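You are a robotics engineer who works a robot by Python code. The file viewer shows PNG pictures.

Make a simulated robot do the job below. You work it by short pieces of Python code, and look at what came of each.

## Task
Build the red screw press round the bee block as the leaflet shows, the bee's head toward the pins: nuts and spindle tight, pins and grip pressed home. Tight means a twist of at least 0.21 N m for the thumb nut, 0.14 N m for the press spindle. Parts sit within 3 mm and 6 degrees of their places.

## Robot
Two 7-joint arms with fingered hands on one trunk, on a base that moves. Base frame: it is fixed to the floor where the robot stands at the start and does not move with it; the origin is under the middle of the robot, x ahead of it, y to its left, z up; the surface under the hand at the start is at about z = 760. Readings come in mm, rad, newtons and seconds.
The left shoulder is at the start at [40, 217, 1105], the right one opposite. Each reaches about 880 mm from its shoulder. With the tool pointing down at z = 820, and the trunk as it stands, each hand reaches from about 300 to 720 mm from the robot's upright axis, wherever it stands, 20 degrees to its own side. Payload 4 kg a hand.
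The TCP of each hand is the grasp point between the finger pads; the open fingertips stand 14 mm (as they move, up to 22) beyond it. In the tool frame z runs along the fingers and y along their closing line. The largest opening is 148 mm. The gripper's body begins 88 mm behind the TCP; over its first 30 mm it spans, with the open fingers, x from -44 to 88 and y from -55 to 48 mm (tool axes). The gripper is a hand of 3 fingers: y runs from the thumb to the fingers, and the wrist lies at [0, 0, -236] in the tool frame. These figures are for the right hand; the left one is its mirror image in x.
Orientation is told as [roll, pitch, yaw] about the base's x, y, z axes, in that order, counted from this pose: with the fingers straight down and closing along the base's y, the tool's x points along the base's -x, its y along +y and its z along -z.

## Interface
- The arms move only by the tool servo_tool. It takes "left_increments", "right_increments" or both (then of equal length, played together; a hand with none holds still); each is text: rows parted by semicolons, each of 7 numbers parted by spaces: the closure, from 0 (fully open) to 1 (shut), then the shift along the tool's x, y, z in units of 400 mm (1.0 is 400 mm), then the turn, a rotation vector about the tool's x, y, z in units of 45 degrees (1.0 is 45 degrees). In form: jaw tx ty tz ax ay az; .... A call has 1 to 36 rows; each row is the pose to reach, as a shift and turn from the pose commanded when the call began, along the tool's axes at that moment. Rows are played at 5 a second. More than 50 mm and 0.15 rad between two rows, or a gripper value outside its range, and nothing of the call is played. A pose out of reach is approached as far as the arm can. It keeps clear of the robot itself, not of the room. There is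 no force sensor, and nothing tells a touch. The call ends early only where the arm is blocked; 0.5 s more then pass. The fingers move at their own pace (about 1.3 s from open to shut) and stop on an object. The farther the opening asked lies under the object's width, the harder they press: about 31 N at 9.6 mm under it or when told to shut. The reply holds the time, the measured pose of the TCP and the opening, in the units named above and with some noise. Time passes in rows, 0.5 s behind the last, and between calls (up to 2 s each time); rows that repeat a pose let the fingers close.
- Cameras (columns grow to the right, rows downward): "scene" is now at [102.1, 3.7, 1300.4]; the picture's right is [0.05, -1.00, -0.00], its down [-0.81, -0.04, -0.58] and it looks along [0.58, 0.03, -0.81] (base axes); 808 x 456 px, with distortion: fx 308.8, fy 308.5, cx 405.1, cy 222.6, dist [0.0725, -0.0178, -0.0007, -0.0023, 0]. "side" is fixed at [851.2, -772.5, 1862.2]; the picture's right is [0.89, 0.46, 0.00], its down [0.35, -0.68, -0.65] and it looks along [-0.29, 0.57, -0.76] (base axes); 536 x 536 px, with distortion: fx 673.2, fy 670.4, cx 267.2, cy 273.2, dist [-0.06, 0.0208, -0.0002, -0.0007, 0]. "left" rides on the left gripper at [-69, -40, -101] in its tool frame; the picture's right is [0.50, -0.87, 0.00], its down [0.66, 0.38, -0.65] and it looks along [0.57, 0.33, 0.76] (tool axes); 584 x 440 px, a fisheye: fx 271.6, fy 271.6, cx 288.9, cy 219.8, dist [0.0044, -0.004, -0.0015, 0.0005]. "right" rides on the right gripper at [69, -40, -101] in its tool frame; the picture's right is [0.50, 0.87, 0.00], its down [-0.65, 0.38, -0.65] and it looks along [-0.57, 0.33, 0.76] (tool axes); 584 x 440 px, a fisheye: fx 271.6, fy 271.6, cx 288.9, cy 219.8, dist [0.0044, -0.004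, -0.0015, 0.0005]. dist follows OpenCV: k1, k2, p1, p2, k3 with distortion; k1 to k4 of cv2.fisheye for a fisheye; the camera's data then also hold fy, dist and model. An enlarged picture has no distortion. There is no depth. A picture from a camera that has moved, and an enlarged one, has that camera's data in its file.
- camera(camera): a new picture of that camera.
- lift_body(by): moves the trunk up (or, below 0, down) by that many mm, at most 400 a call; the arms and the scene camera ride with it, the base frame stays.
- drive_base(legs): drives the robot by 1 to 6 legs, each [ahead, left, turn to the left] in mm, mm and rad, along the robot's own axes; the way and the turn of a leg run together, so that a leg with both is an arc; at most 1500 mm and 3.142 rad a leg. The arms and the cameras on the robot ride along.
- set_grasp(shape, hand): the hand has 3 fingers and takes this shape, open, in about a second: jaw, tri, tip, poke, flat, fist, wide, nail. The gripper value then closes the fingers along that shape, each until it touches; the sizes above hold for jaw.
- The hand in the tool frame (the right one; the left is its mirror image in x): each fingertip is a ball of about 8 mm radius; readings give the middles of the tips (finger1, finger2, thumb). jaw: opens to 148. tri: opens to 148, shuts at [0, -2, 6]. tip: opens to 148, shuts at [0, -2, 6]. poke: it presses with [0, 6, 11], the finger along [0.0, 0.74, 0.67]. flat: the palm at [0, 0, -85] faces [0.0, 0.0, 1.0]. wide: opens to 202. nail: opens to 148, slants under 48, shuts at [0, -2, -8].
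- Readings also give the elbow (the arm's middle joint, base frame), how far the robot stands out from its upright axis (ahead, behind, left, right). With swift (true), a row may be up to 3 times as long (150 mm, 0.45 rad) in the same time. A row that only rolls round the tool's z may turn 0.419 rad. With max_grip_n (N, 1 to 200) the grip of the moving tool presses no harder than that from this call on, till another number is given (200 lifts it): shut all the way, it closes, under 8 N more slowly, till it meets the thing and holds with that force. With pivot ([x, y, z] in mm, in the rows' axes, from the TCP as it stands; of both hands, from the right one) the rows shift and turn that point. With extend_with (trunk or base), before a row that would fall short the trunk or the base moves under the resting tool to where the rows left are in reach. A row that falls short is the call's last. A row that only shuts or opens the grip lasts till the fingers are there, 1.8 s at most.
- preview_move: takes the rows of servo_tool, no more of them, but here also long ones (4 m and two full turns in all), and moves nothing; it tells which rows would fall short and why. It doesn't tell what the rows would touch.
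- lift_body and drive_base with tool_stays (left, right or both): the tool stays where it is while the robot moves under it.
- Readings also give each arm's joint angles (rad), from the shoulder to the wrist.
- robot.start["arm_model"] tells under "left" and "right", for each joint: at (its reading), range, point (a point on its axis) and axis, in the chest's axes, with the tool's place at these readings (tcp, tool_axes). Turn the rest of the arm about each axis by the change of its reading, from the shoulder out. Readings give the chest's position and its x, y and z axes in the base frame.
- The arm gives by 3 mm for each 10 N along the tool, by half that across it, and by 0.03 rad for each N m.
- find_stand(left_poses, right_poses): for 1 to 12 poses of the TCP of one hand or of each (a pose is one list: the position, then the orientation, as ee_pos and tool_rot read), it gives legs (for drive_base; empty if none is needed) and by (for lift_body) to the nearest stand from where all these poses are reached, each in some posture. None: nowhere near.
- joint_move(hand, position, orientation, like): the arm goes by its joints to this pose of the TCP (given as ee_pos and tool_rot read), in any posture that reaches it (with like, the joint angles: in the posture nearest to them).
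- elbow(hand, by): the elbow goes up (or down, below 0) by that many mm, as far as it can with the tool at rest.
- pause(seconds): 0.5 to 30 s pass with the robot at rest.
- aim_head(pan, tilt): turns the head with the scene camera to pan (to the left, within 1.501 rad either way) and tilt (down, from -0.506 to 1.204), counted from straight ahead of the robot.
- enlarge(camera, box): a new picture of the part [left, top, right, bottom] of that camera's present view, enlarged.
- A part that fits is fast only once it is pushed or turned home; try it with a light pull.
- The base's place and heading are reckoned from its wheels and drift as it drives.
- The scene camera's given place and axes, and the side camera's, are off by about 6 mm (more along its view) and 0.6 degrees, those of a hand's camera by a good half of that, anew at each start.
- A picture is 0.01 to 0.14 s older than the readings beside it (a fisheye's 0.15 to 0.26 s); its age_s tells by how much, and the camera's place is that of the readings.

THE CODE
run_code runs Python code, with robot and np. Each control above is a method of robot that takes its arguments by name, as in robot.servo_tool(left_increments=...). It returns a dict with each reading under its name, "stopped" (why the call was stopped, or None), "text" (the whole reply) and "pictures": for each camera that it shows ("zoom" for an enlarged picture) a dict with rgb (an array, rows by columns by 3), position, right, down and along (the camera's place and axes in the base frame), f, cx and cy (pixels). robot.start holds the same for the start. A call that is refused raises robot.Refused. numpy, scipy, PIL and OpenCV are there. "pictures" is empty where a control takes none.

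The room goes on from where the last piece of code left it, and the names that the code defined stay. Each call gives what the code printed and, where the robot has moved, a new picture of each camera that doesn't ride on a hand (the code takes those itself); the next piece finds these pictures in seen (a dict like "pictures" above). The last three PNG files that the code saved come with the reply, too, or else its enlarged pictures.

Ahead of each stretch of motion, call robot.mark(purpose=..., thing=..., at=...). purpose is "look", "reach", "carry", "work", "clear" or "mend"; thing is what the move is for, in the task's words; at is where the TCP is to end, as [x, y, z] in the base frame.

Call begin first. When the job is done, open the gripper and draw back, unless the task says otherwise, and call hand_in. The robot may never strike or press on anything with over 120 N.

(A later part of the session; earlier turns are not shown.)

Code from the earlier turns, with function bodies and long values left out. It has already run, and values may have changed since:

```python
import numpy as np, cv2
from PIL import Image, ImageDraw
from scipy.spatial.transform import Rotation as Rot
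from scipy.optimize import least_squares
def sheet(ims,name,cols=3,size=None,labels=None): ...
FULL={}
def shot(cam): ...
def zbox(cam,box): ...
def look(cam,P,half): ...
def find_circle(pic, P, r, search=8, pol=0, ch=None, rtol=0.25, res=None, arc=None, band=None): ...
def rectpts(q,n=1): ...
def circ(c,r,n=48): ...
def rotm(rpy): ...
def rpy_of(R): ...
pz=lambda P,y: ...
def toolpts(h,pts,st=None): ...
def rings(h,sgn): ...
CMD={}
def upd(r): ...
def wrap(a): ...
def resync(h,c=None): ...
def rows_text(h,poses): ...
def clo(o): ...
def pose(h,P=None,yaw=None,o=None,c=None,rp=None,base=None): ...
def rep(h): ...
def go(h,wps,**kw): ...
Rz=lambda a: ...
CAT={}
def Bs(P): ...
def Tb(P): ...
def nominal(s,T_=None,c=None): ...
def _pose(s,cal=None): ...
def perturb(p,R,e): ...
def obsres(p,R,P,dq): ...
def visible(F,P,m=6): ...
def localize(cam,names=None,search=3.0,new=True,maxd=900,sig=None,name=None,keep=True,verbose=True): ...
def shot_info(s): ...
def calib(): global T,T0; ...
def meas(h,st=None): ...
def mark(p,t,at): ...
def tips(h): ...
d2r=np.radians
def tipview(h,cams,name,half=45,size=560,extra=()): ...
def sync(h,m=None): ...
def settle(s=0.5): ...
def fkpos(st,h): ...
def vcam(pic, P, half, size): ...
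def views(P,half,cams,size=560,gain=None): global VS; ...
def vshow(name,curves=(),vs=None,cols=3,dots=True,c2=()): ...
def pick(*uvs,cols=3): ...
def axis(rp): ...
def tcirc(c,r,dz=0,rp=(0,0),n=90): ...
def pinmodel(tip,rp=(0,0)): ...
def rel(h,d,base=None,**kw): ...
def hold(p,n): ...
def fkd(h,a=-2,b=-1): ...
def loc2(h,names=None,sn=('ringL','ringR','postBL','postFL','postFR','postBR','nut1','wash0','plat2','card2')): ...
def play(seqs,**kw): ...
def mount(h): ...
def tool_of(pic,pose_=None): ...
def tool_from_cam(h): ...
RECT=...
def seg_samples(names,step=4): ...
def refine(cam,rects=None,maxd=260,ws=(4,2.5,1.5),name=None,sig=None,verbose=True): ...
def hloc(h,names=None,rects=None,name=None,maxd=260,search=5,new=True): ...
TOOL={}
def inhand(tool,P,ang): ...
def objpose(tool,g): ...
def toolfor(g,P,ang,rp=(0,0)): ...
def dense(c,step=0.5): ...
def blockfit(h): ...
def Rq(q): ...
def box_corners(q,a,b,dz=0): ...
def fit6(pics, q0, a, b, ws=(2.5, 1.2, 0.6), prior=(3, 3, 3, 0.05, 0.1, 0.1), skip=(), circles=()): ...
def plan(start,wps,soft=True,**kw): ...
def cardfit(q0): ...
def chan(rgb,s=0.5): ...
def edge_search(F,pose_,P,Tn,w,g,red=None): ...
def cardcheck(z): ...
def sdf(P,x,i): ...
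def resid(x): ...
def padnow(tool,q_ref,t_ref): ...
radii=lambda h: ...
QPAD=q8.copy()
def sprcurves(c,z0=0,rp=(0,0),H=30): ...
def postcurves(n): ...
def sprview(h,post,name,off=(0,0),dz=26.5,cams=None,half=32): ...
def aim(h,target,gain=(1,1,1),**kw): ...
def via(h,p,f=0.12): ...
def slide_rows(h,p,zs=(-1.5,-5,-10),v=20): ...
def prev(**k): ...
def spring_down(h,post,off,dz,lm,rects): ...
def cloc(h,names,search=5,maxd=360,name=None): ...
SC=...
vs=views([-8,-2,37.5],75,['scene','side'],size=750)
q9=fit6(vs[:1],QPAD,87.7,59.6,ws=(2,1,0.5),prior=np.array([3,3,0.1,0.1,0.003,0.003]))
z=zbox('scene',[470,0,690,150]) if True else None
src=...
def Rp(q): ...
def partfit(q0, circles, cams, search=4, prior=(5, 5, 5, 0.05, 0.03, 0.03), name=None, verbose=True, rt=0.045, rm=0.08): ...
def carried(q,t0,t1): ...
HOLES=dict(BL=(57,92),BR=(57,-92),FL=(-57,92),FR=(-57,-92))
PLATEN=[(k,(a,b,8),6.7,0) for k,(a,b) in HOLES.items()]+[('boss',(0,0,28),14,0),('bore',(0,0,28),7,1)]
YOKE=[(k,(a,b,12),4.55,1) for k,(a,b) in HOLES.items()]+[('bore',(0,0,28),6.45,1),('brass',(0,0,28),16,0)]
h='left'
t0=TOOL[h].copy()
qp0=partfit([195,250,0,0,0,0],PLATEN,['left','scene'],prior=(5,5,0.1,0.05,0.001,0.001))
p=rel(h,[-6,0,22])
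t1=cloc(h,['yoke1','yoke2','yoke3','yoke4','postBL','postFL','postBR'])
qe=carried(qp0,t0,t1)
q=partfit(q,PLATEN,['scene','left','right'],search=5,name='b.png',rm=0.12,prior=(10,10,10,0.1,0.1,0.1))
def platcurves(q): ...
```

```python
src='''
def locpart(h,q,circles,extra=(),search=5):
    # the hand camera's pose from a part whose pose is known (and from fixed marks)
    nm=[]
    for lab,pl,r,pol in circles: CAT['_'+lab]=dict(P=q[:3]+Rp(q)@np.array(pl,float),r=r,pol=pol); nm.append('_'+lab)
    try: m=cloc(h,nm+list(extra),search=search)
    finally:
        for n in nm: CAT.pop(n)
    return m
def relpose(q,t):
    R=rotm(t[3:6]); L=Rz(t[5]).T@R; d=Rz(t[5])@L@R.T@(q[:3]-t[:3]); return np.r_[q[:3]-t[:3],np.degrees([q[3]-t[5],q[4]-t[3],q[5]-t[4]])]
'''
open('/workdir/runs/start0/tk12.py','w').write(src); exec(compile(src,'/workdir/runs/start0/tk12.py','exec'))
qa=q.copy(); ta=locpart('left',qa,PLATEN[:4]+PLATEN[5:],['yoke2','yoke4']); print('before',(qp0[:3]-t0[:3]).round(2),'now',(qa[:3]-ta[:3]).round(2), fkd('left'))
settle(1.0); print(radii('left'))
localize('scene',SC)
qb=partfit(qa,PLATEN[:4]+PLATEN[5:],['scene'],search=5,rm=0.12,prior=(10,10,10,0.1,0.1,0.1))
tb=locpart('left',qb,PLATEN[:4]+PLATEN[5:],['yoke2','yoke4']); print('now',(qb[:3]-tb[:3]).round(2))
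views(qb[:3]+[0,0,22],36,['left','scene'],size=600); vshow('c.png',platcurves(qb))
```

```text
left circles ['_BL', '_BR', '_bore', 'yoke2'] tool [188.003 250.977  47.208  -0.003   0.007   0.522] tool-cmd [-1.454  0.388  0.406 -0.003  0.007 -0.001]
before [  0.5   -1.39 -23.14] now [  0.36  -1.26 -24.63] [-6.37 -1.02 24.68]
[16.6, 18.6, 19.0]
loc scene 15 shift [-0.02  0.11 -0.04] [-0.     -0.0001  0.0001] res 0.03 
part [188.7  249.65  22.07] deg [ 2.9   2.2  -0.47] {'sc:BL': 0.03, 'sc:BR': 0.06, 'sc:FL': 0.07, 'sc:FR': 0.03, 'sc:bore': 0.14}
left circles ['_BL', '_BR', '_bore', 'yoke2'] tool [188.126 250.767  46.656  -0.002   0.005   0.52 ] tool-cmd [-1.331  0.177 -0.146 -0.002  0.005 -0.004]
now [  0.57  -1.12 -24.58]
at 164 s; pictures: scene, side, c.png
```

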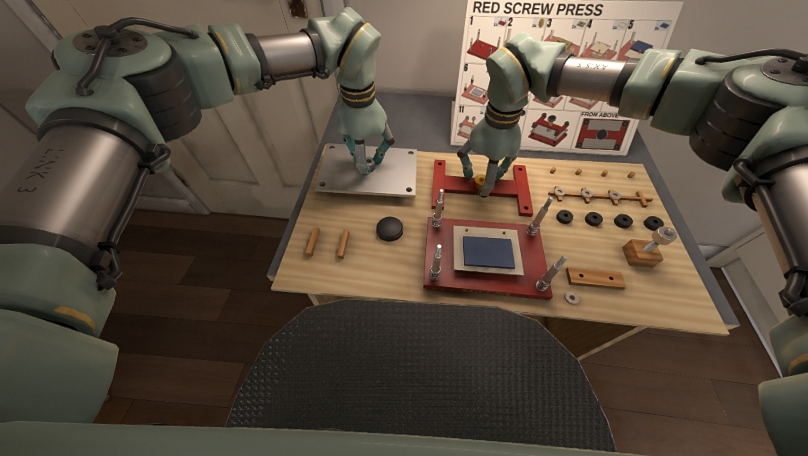

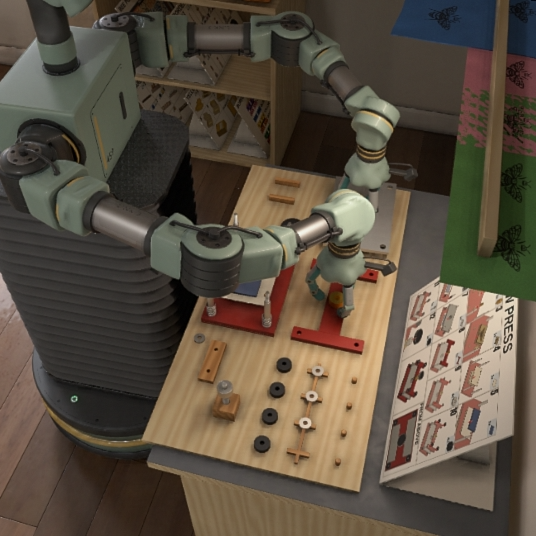

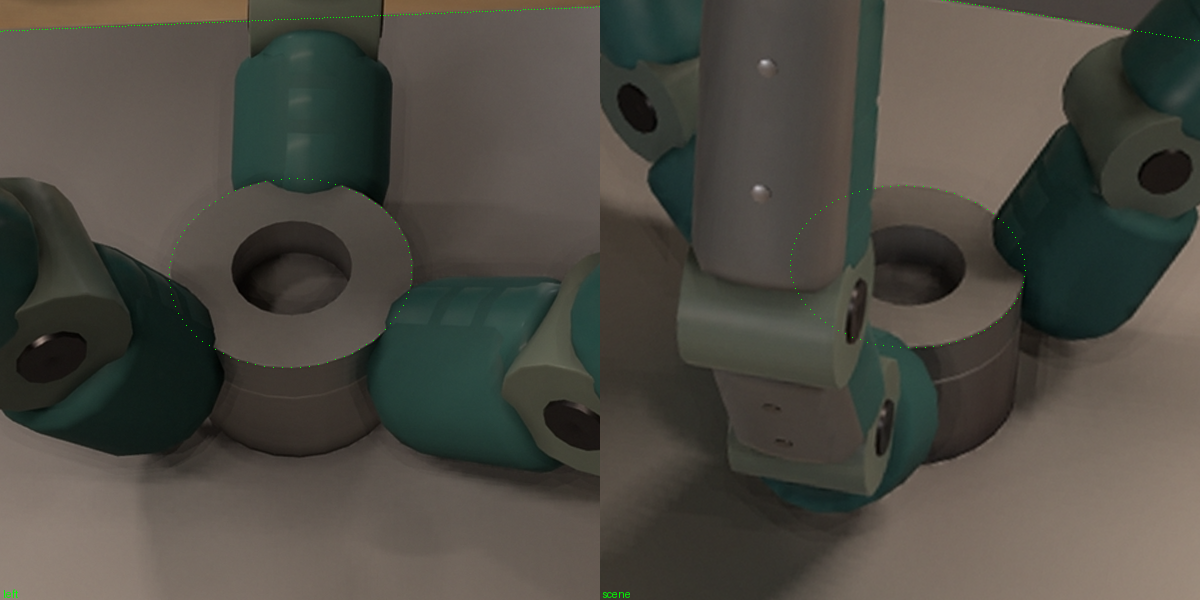

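```python
h='left'; yw=CMD[h][5]-d2r(2.9); rp=(-d2r(2.2),d2r(0.4))
w1=pose(h,[160,252,110]); w2=pose(h,[40,250,166],CMD[h][5]-d2r(1),rp=(rp[0]/2,rp[1]/2)); w3=pose(h,[0,130,166],yw,rp=rp); w4=pose(h,[0,2,166],yw,rp=rp); w5=pose(h,[0,2,152],yw,rp=rp)
sl=plan(CMD[h],[w1,w2,w3,w4,w5],v=30,acc=0.2,rnd=50,vend=0.06)
prev(left=sl); mark('carry','platen',sl[-1])
play({h:sl},max_grip_n=32); rep(h); print(radii(h))
SP=['yoke1','yoke2','yoke3','yoke4','nut1','nut2','nut3','wash0','wash1','wash2','hold1','hold2']
localize('scene',SP)
qe=np.array([0,0,127.5,0,0,0.])
q=partfit(qe,PLATEN[:4],['scene'],search=8,name='b.png',rm=0.12,prior=(10,10,10,0.1,0.1,0.1))
t=locpart('left',q,PLATEN[:4]+PLATEN[5:],['yoke1','yoke2','yoke3','yoke4','nut1','nut2'])
views([0,0,120],135,['scene','side'],size=750); vshow('a.png',platcurves(q),cols=2,c2=sum([postcurves('post'+k) for k in HOLES],[]))
Image.fromarray(FULL['left'].rgb).resize((1168,880),Image.LANCZOS).save('c.png')
```

```text
rows {'left': 22} ok
left t169.1 uvz [ -0.55   1.3  154.27] err [-0.55 -0.7   2.27] [0.0044 0.002  0.0059] open 30.2 q [1.74, -0.056, -1.562, 1.628, -2.004, 1.847, -0.038] chest z 1099.4
[14.9, 17.0, 19.8]
loc scene 7 shift [ 0.08  0.07 -0.05] [-0.      0.      0.0001] res 0.01 ['yoke2', 'nut2', 'nut3', 'wash0', 'wash2', 'hold1', 'hold2']
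part [ -0.18  -2.43 126.54] deg [ 2.53 -0.89 -0.24] {'sc:BL': 0.0, 'sc:BR': 0.01, 'sc:FL': 0.0, 'sc:FR': 0.01}
left circles ['_BL', '_BR', '_bore', 'nut1', 'nut2'] tool [ -1.203   1.339 152.79   -0.037   0.009   0.475] tool-cmd [-1.203 -0.661  0.79   0.002  0.002  0.002]
at 169 s; pictures: scene, side, b.png, a.png, c.png
```

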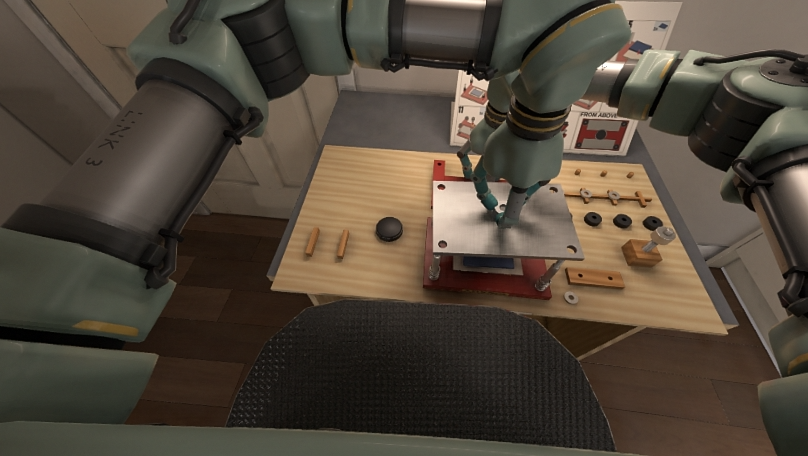

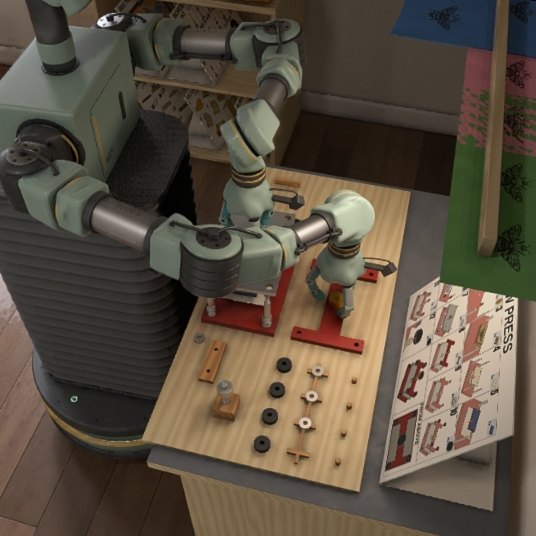

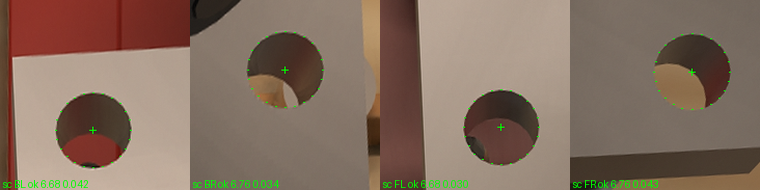

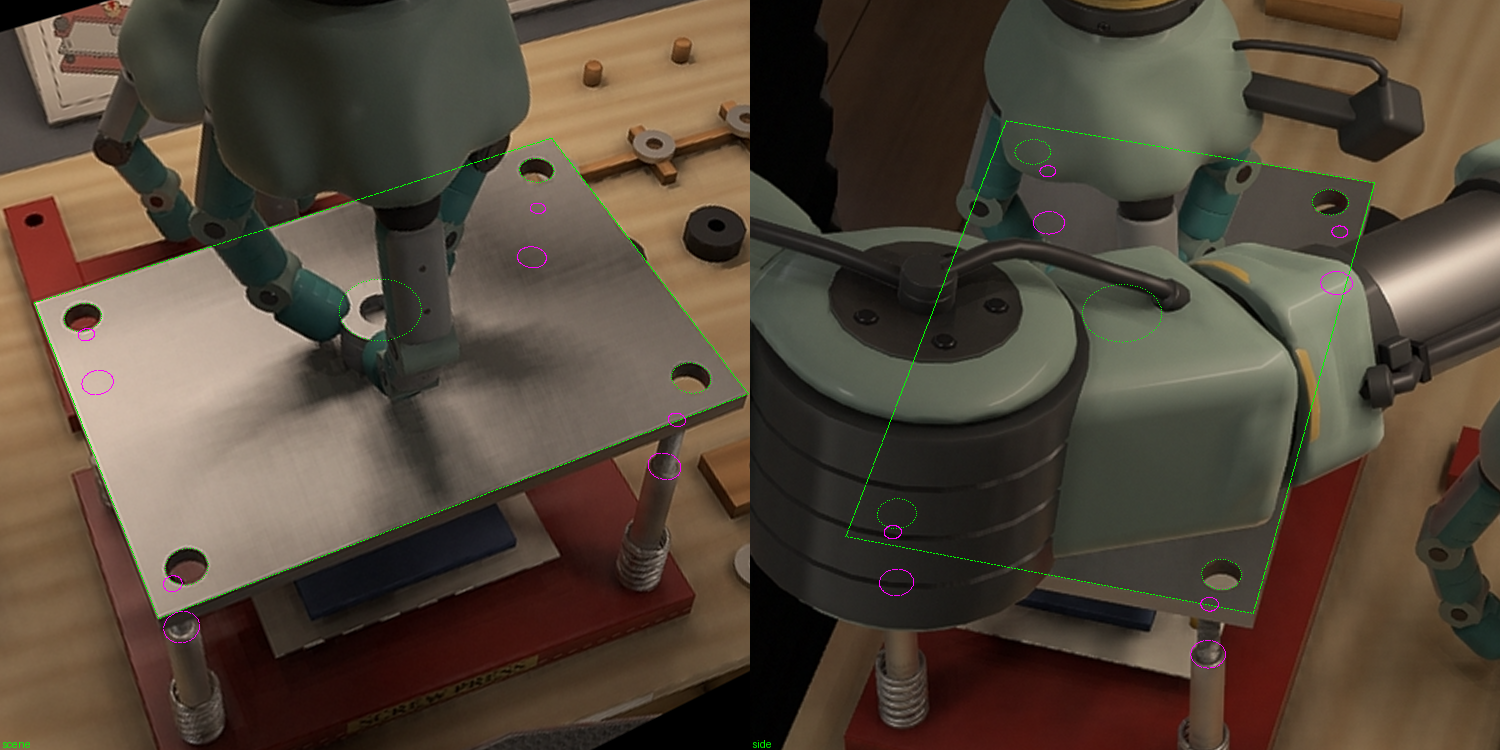

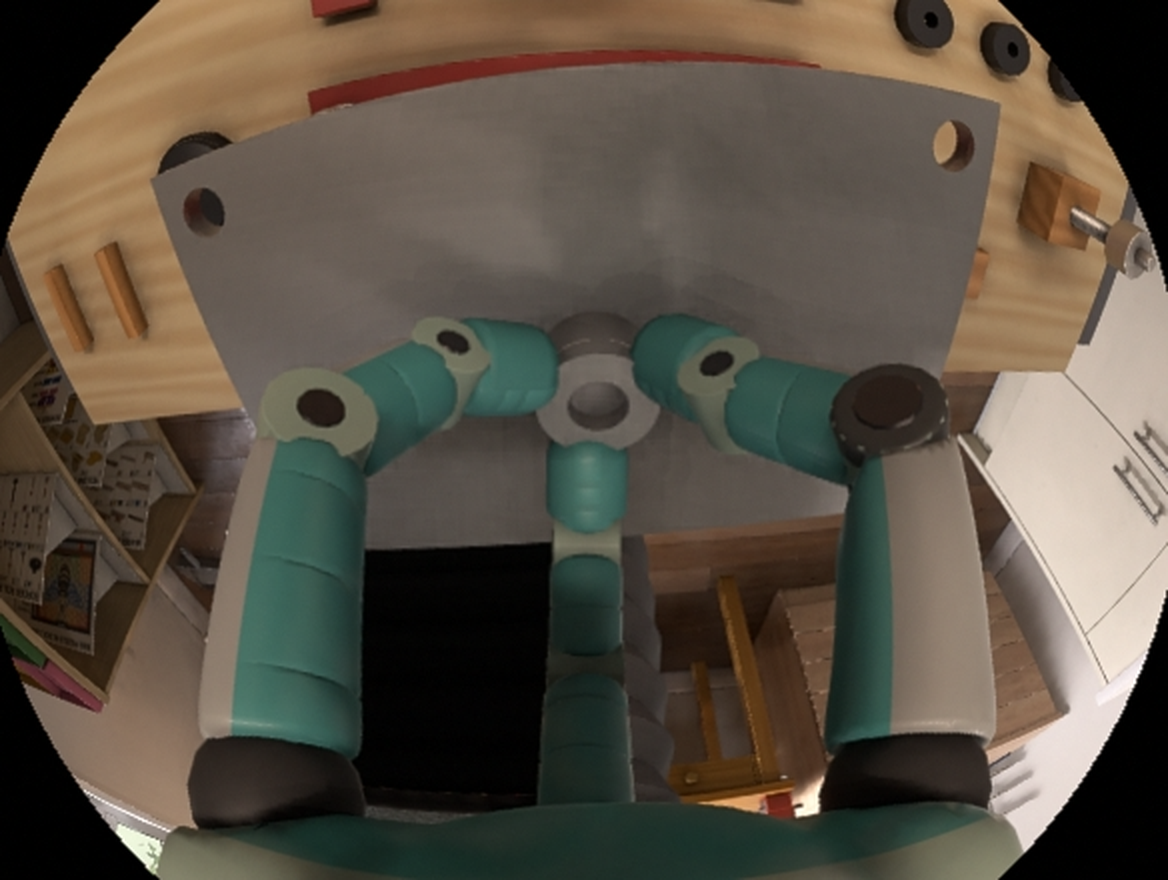

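```python
def part_aim(h,q,target,g=1.0,gy=1.0,gt=0.8):
    # move the hand so that the held part goes from q to target [x,y,z,yaw]
    t=TOOL[h]; p=CMD[h].copy(); dyaw=gy*(target[3]-q[3]); rv=-gt*np.array([q[4],q[5],0]); D=Rot.from_rotvec(rv).as_matrix()@Rz(dyaw)
    d=(np.asarray(target[:3],float)-q[:3])*[g,g,1]+(np.eye(3)-D)@(q[:3]-t[:3])
    p[:3]+=d; a=rpy_of(D@rotm(p[3:6])); a[2]=p[5]+wrap(a[2]-p[5]); p[3:6]=a; return p
p=part_aim(h,q,[0,0,123,0],g=0.9,gy=0.85); print((p-CMD[h]).round(3))
mark('carry','platen',p)
play({h:plan(CMD[h],[p],v=3,w=0.02)},max_grip_n=32); rep(h); print(radii(h))
def platnow(q):
    localize('scene',SP,verbose=False)
    q=partfit(q,PLATEN[:4],['scene'],search=5,name='b.png',rm=0.12,prior=(10,10,10,0.1,0.1,0.1))
    t=locpart('left',q,PLATEN[:4]+PLATEN[5:],['yoke1','yoke2','yoke3','yoke4','nut1','nut2']); print('in hand',(q[:3]-t[:3]).round(2),'yaw',np.degrees(q[3]-t[5]).round(2))
    print('holes off',{k:(q[:3]+Rp(q)@[a,b,0]-[a,b,0]).round(1).tolist() for k,(a,b) in HOLES.items()})
    return q
q=platnow(np.array([0,0,123,0,0,0.]))
views(q[:3]+[0,0,22],36,['left','scene'],size=600); vshow('c.png',platcurves(q))
```

```text
[ 0.389  1.892 -3.493  0.013 -0.002 -0.037  0.   ]
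left t170.6 uvz [  0.84   2.41 148.67] err [ 0.45 -1.48  0.17] [-0.0023 -0.0018 -0.0017] open 30.3 q [1.738, -0.058, -1.578, 1.627, -2.002, 1.84, -0.079] chest z 1099.4
[14.9, 17.0, 19.8]
part [  0.6   -0.05 121.46] deg [-0.26 -0.46 -0.26] {'sc:BL': 0.0, 'sc:BR': 0.01, 'sc:FL': 0.0, 'sc:FR': 0.01}
left circles ['_BL', '_BR', '_bore', 'nut2'] tool [ -0.321   3.649 148.033  -0.026   0.007   0.437] tool-cmd [-0.71  -0.243 -0.474 -0.001  0.002  0.001]
in hand [  0.92  -3.7  -26.57] yaw -25.3
holes off {'BL': [1.0, -0.3, 121.0], 'BR': [0.2, -0.3, 122.5], 'FL': [1.0, 0.2, 120.5], 'FR': [0.2, 0.2, 121.9]}
at 171 s; pictures: scene, side, b.png, c.png
```

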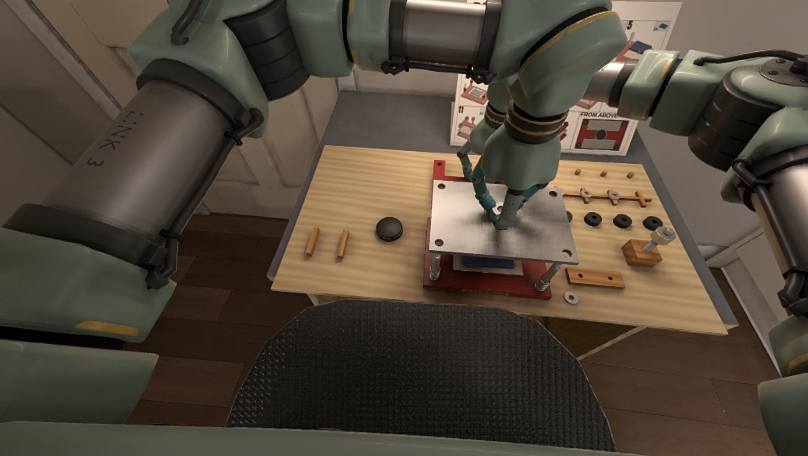

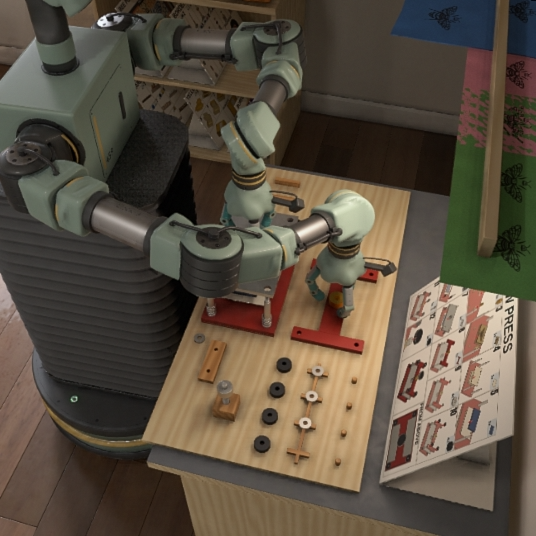

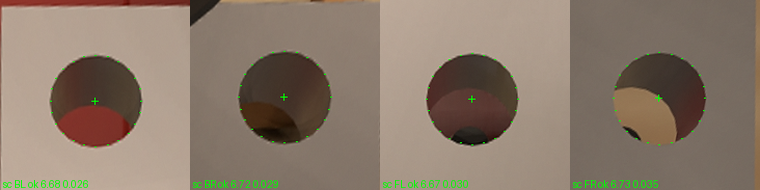

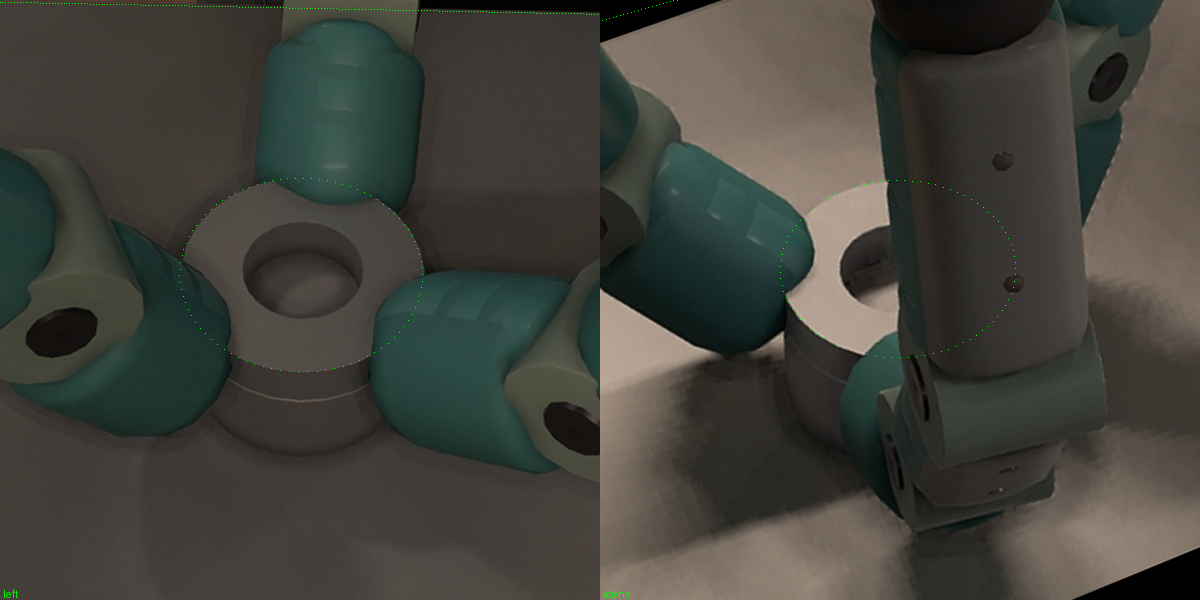

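```python
p=part_aim(h,q,[0,0,94.5,0],g=0.6,gy=0.3); print((p-CMD[h]).round(3))
mark('carry','platen',[0,0,72])
play({h:plan(CMD[h],[p],v=8,w=0.02,acc=0.25)},max_grip_n=32); rep(h); print(radii(h))
q=platnow(np.array([0,0,94.5,0,0,0.]))
views([0,0,100],135,['scene','side'],size=750); vshow('a.png',platcurves(q),cols=2)
```

```text
[ -0.267  -0.144 -26.938   0.007   0.001   0.001   0.   ]
left t172.6 uvz [  0.04   2.49 123.07] err [-0.08 -1.26  1.51] [-0.0027 -0.0004 -0.0001] open 30.2 q [1.693, -0.063, -1.611, 1.634, -2.028, 1.806, -0.052] chest z 1099.4
[15.8, 17.0, 19.8]
part [-0.56 -0.7  94.34] deg [-0.7  -0.16  0.19] {'sc:BL': 0.01, 'sc:BR': 0.01, 'sc:FL': 0.01, 'sc:FR': 0.01}
left circles ['_BL', 'nut2'] tool [ -2.049   3.192 120.765  -0.018   0.004   0.438] tool-cmd [-2.172 -0.556 -0.804  0.    -0.001  0.001]
in hand [  1.49  -3.89 -26.42] yaw -25.8
holes off {'BL': [0.6, -1.4, 93.9], 'BR': [-1.7, -1.4, 94.4], 'FL': [0.6, -0.0, 94.3], 'FR': [-1.7, 0.0, 94.8]}
at 173 s; pictures: scene, side, b.png, a.png
```

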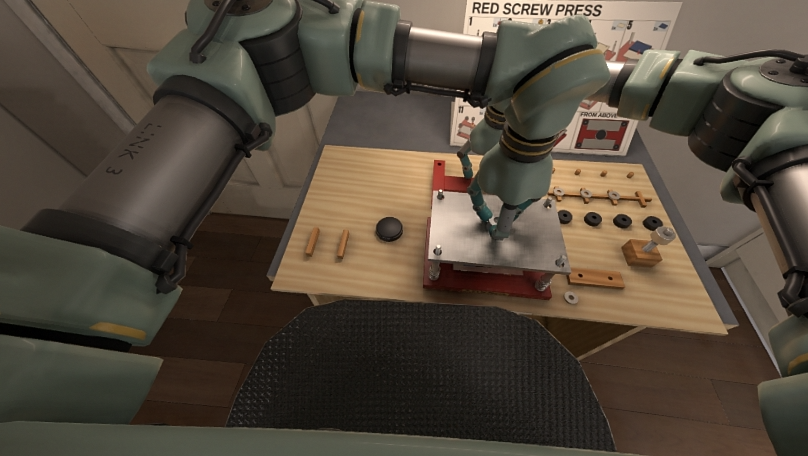

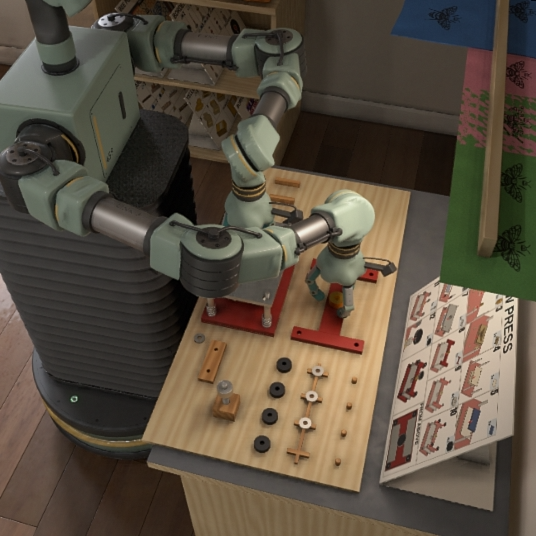

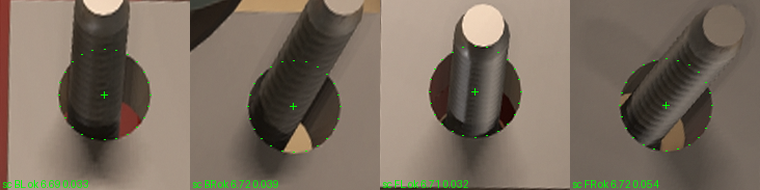

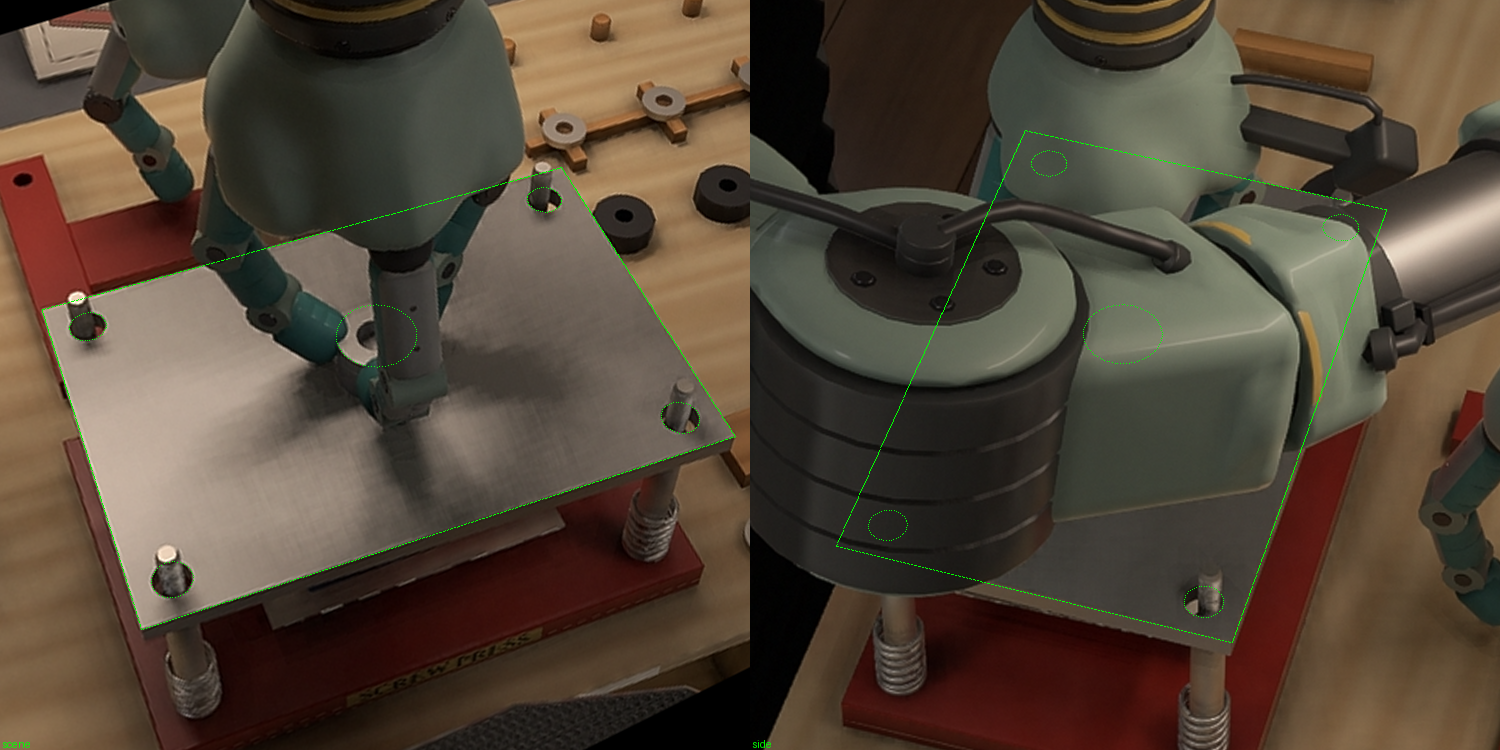

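```python
p=part_aim(h,q,[0,0,93,0],g=0.8,gy=0.9); print((p-CMD[h]).round(3))
mark('carry','platen',[0,0,72])
rows=[(CMD[h]+p)/2,p]+[rel(h,[0,0,-d],base=p) for d in (1.5,3,5,7.5,9.7,10)]
play({h:rows},max_grip_n=32); rep(h); print(radii(h))
q=platnow(np.array([0,0,83.5,0,0,0.]))
```

```text
[ 0.337  0.483 -1.337  0.001 -0.003  0.011  0.   ]
left t174.4 uvz [  1.26   2.   111.47] err [ 0.8  -2.23  1.24] [ 0.0004  0.003  -0.001 ] open 30.2 q [1.676, -0.063, -1.625, 1.632, -2.04, 1.794, -0.04] chest z 1099.4
[15.8, 17.2, 19.8]
part [ 0.44 -0.16 83.71] deg [ 0.19 -0.13  0.34] {'sc:BL': 0.0, 'sc:BR': 0.0, 'sc:FL': 0.0}
left circles ['_BL', '_bore', 'nut1', 'nut2'] tool [ -0.595   3.522 110.379  -0.021   0.004   0.444] tool-cmd [-1.055 -0.708  0.147 -0.003  0.002 -0.003]
in hand [  1.04  -3.69 -26.67] yaw -25.28
holes off {'BL': [0.1, 0.0, 83.2], 'BR': [0.7, 0.0, 83.6], 'FL': [0.1, -0.4, 83.8], 'FR': [0.7, -0.4, 84.2]}
at 174 s; pictures: scene, side, b.png
```

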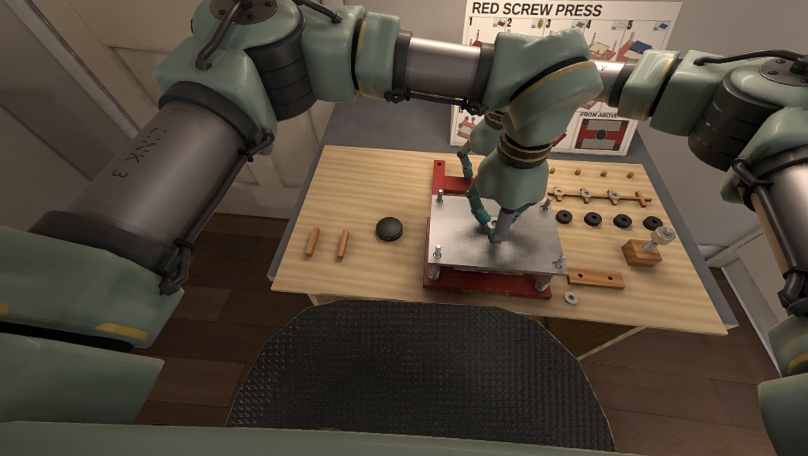

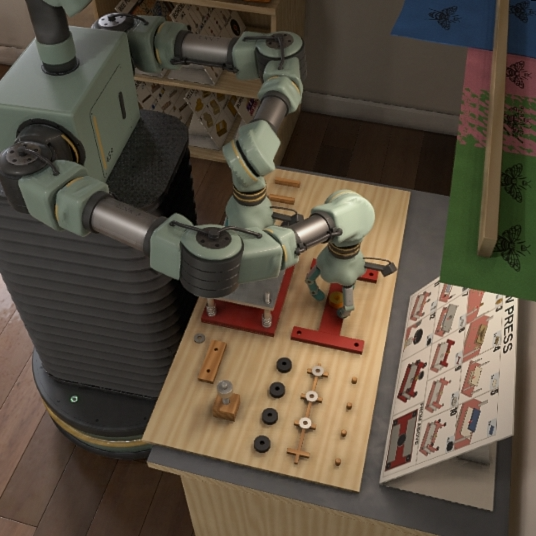

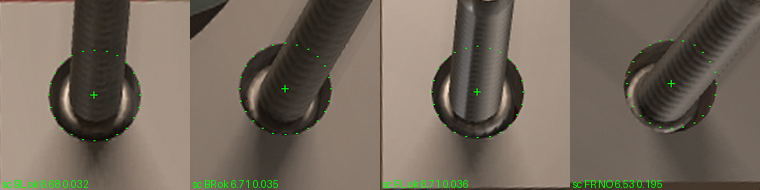

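```python
p=rel(h,[-0.2,0.1,45.0-83.7]); mark('carry','platen',p)
play({h:plan(CMD[h],[p],v=10,acc=0.25,vend=0.08)},max_grip_n=32); rep(h); print(radii(h))
q=platnow(np.array([0,0,45.5,0,0,0.]))
views([-57,0,45],120,['scene','right'],size=750); vshow('a.png',platcurves(q),cols=2)
```

```text
left t176.5 uvz [-0.24  3.48 74.07] err [-0.5  -0.85  2.54] [ 0.0004  0.001  -0.001 ] open 30.0 q [1.609, -0.066, -1.67, 1.635, -2.086, 1.742, -0.009] chest z 1099.4
[15.8, 17.2, 19.8]
part [-0.01  0.18 45.93] deg [ 0.12  0.   -0.01] {'sc:BL': 0.02, 'sc:BR': 0.01, 'sc:FL': 0.02, 'sc:FR': 0.01}
left circles ['_BR', '_bore', 'nut1'] tool [-1.341  3.82  72.587 -0.016  0.003  0.448] tool-cmd [-1.601 -0.51   1.055  0.001  0.001 -0.   ]
in hand [  1.33  -3.64 -26.66] yaw -25.52
holes off {'BL': [-0.2, 0.3, 45.9], 'BR': [0.2, 0.3, 45.9], 'FL': [-0.2, 0.1, 45.9], 'FR': [0.2, 0.1, 45.9]}
at 176 s; pictures: scene, side, b.png, a.png
```

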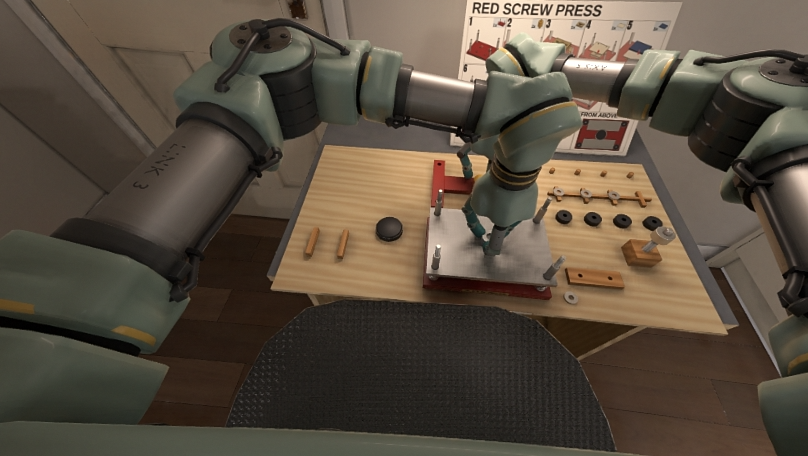

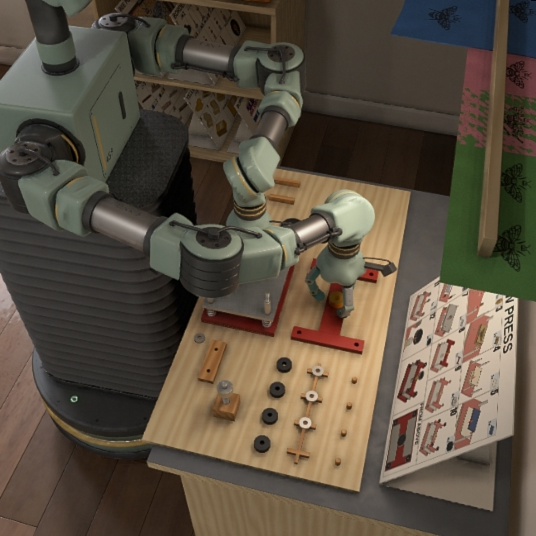

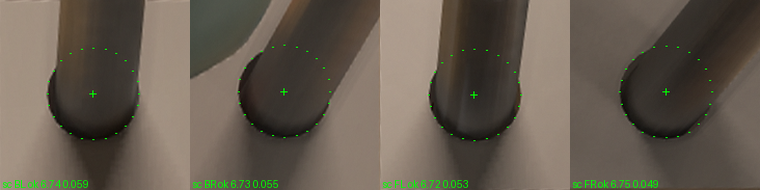

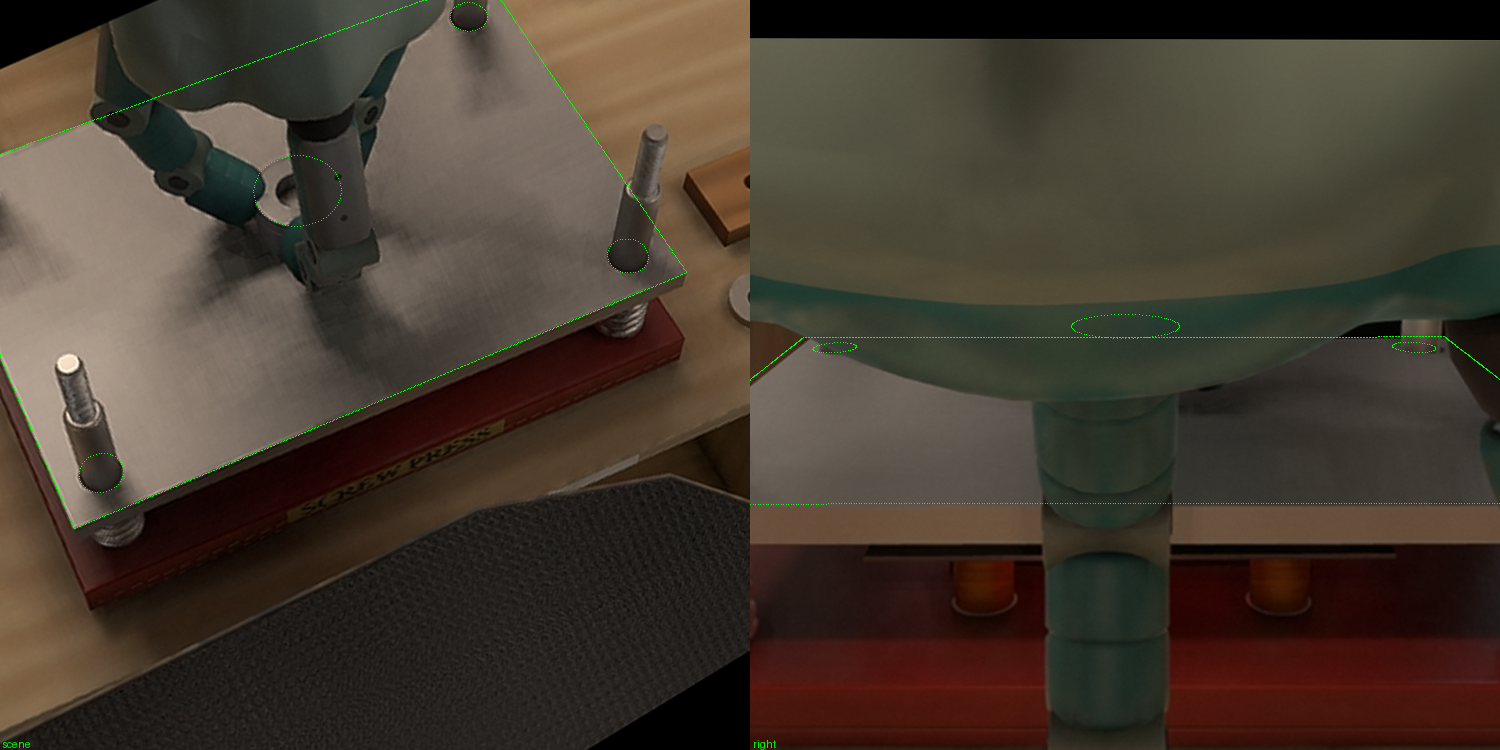

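```python
h='left'; o1=pose(h,o=48)
sl=[o1]+plan(o1,[pose(h,[0,6,158],rp=(0,0),base=o1),pose(h,[10,170,160],d2r(10),rp=(0,0),o=66),pose(h,[20,300,150],d2r(0),rp=(0,0),o=76)],rnd=25)
pr=aim('right',[179.36,-1.4,26.2],(0.7,0.7,1),o=42); sr=plan(CMD['right'],[pr],v=3); sr=[CMD['right'].copy()]*(len(sl)-len(sr))+sr
prev(left=sl,right=sr); mark('clear','platen',sl[-1])
play({'left':sl,'right':sr},max_grip_n=22); rep('left'); rep('right')
CAT.pop('pinL'); CAT.pop('pinR'); RECT.pop('card')
SC=['postBL','postFL','postFR','postBR','nut1','nut2','nut3','wash0','wash1','hold1','hold2']
localize('scene',SC)
QPL=partfit([0,0,46,0,0,0],PLATEN,['scene'],search=3,rm=0.12)
t0=cloc('right',['brass','yoke1','yoke2','yoke3','yoke4','postBL','postBR','nut1','wash1'])
qy0=partfit([179.36,-1.4,0,d2r(-0.32),0,0],YOKE,['scene','right'],name='b.png')
def yokecurves(q):
    R=Rp(q); f=lambda P:q[:3]+np.asarray(P,float)@R.T
    return [f(circ([0,0,28],16,90)),f(circ([0,0,28],6.45))]+[f(circ([a,b,12],4.55)) for a,b in HOLES.values()]
views(qy0[:3]+[0,0,22],40,['right','scene','side'],size=520); vshow('a.png',yokecurves(qy0))
```

```text
rows {'left': 14, 'right': 14} ok
left t181.2 uvz [ 20.72 299.92 151.57] err [ 0.72 -0.08  1.57] [-0.001   0.005   0.0029] open 75.1 q [1.857, 0.707, -1.752, 2.021, -1.932, 1.791, -0.885] chest z 1098.2
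right t181.2 uvz [180.1   -1.38  26.97] err [-0.78 -0.48  0.28] [ 0.001  -0.002  -0.0051] open 41.4 q [1.567, 0.394, -1.784, 1.306, -2.005, 1.627, -0.579] chest z 1098.2
loc scene 11 shift [-0.01 -0.36 -0.08] [-0.     -0.      0.0003] res 0.02 
part [ 0.    0.19 45.94] deg [ 0.11 -0.02  0.02] {'sc:BL': 0.02, 'sc:BR': 0.02, 'sc:FL': 0.01, 'sc:FR': 0.02, 'sc:boss': 0.01, 'sc:bore': 0.02}
right circles ['yoke2', 'yoke3', 'nut1', 'wash1'] tool [178.924  -2.241  26.01    0.002  -0.004   2.616] tool-cmd [-1.964 -1.345 -0.681  0.002 -0.004 -0.002]
part [179.34  -1.4    0.07] deg [-0.32  0.    0.01] {'sc:BL': 0.01, 'sc:BR': 0.03, 'sc:FR': 0.04, 'sc:bore': 0.02, 'ri:BL': 0.01, 'ri:BR': 0.02, 'ri:brass': 0.05}
at 181 s; pictures: scene, side, b.png, a.png
```

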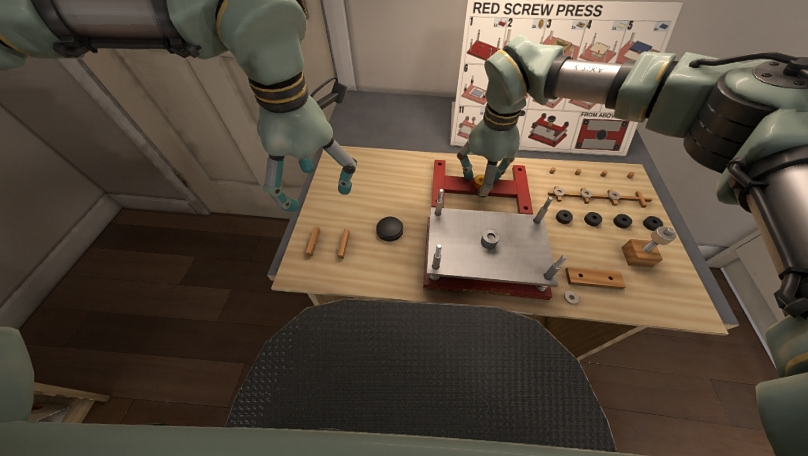

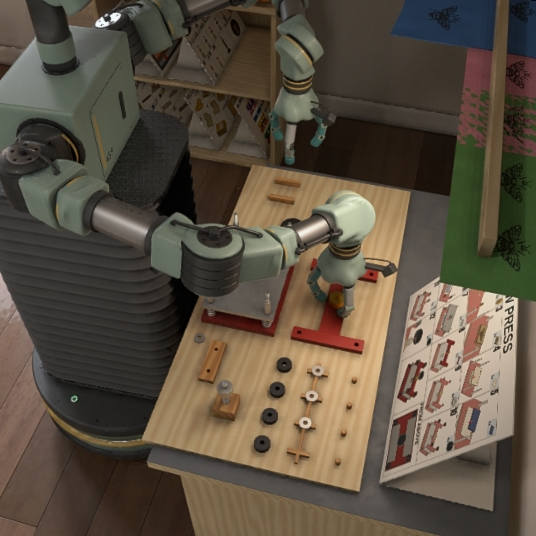

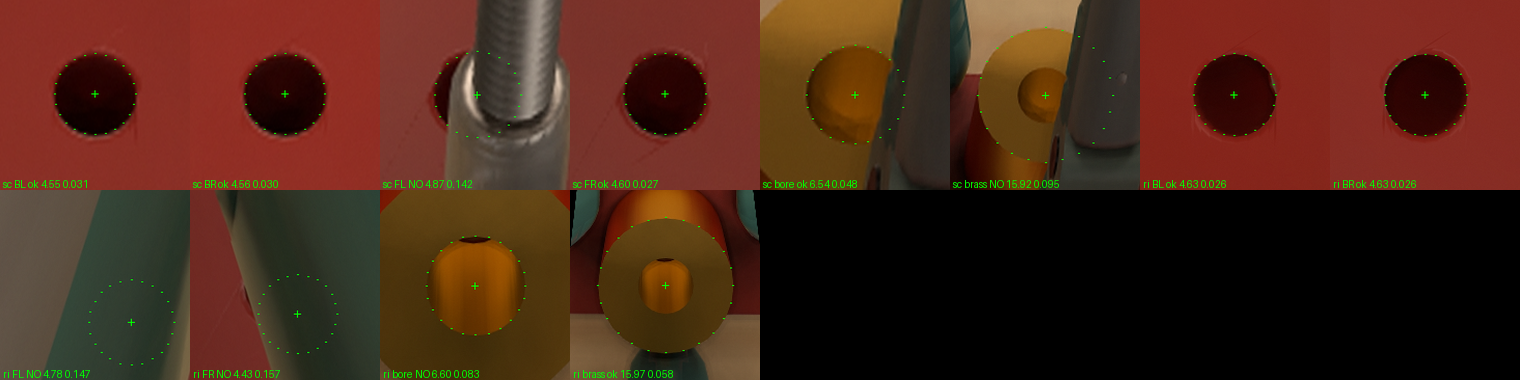

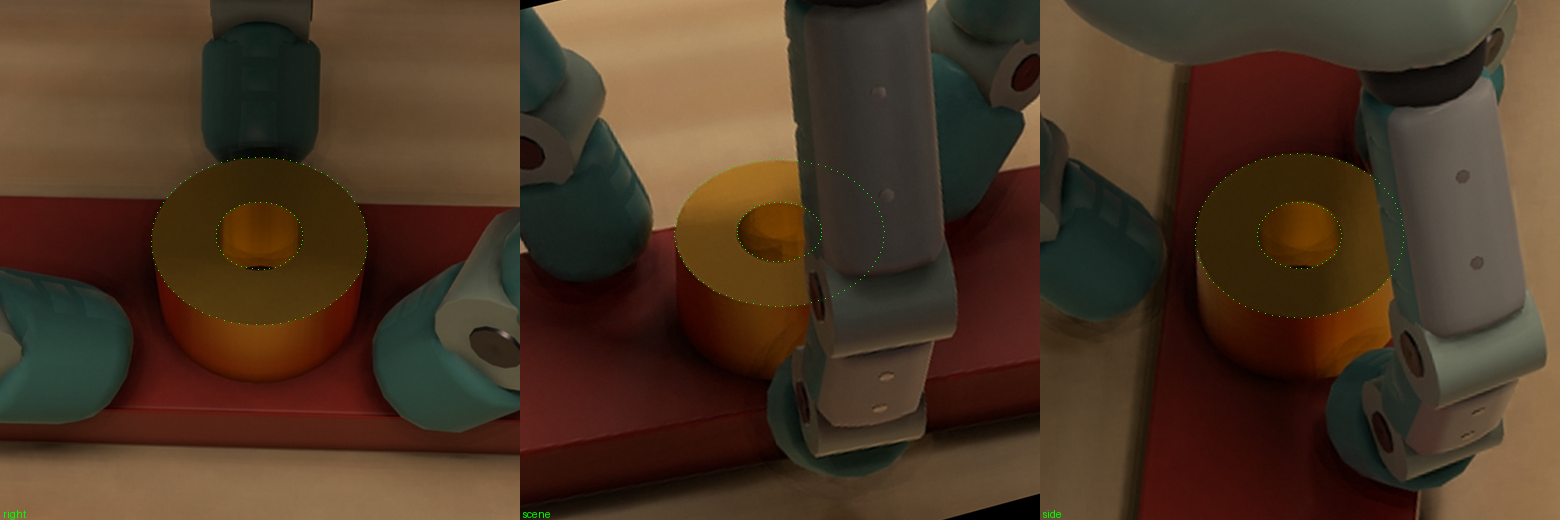

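```python
h='right'
for n in ['brass','yoke1','yoke2','yoke3','yoke4']: CAT.pop(n)
CAT['boss']=dict(P=QPL[:3]+[0,0,28],r=14,pol=0); CAT['bore']=dict(P=QPL[:3]+[0,0,28],r=7,pol=1)
p1=rel(h,[0.2,0.5,0]); p1=pose(h,c=1,base=p1); mark('reach','yoke',p1)
play({h:[p1,p1]},max_grip_n=22); rep(h); print(radii(h))
def yokenow(q,sc=None,extra=('postBL','postBR','nut1','wash1','nut2','wash2'),search=5):
    localize('scene',sc or SC,verbose=False)
    q=partfit(q,YOKE[:5],['scene'],search=search,name='b.png',rm=0.1,prior=(10,10,10,0.1,0.05,0.05))
    t=locpart('right',q,YOKE,extra); print('in hand',(q[:3]-t[:3]).round(2),'yaw',np.degrees(q[3]-t[5]).round(2))
    print('holes off',{k:(q[:3]+Rp(q)@[a,b,0]-[a,b,0]).round(1).tolist() for k,(a,b) in HOLES.items()})
    return q
qy=yokenow(qy0)
p=rel(h,[0,0,18]); mark('carry','yoke',[0,0,150])
play({h:plan(CMD[h],[p],v=6,acc=0.25)},max_grip_n=22); rep(h); print(radii(h))
qy=yokenow(qy+[0,0,17,0,0,0],search=9)
views(qy[:3]+[0,0,22],40,['right','scene','side'],size=520); vshow('a.png',yokecurves(qy))
```

```text
right t182.6 uvz [181.43  -0.56  25.57] err [ 0.34 -0.16 -1.12] [ 0.001  -0.002  -0.0031] open 24.8 q [1.566, 0.393, -1.784, 1.304, -2.005, 1.627, -0.581] chest z 1098.2
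[20.5, 22.0, 18.7]
part [179.31  -1.65   0.09] deg [-0.37 -0.03  0.02] {'sc:BL': 0.03, 'sc:BR': 0.02, 'sc:FR': 0.04, 'sc:bore': 0.05}
right circles ['_BL', '_BR', 'nut1', 'wash1', 'nut2', 'wash2'] tool [179.106  -1.538  25.609   0.002  -0.004   2.616] tool-cmd [-1.982 -1.141 -1.082  0.002 -0.004 -0.002]
in hand [  0.21  -0.12 -25.52] yaw -150.27
holes off {'BL': [179.9, -2.0, 0.0], 'BR': [178.7, -2.0, 0.1], 'FL': [179.9, -1.3, 0.1], 'FR': [178.7, -1.3, 0.1]}
right t184.4 uvz [181.43  -2.71  44.17] err [ 0.34 -2.32 -0.52] [ 0.001  -0.003  -0.0051] open 24.4 q [1.602, 0.398, -1.784, 1.316, -1.991, 1.655, -0.59] chest z 1098.3
[19.5, 20.9, 18.7]
part [180.29  -2.89  18.11] deg [-1.53 -1.28 -0.37] {'sc:BL': 0.02, 'sc:BR': 0.01, 'sc:FR': 0.03, 'sc:bore': 0.05}
right circles ['_BL', '_BR', '_bore', 'nut1', 'wash1', 'nut2', 'wash2'] tool [179.886  -2.292  44.007   0.002  -0.004   2.615] tool-cmd [-1.202 -1.895 -0.684  0.002 -0.004 -0.003]
in hand [  0.4  -0.6 -25.9] yaw -151.38
holes off {'BL': [182.7, -4.5, 16.5], 'BR': [177.8, -4.4, 20.6], 'FL': [182.8, -1.4, 15.7], 'FR': [177.8, -1.3, 19.8]}
at 184 s; pictures: scene, side, b.png, a.png
```

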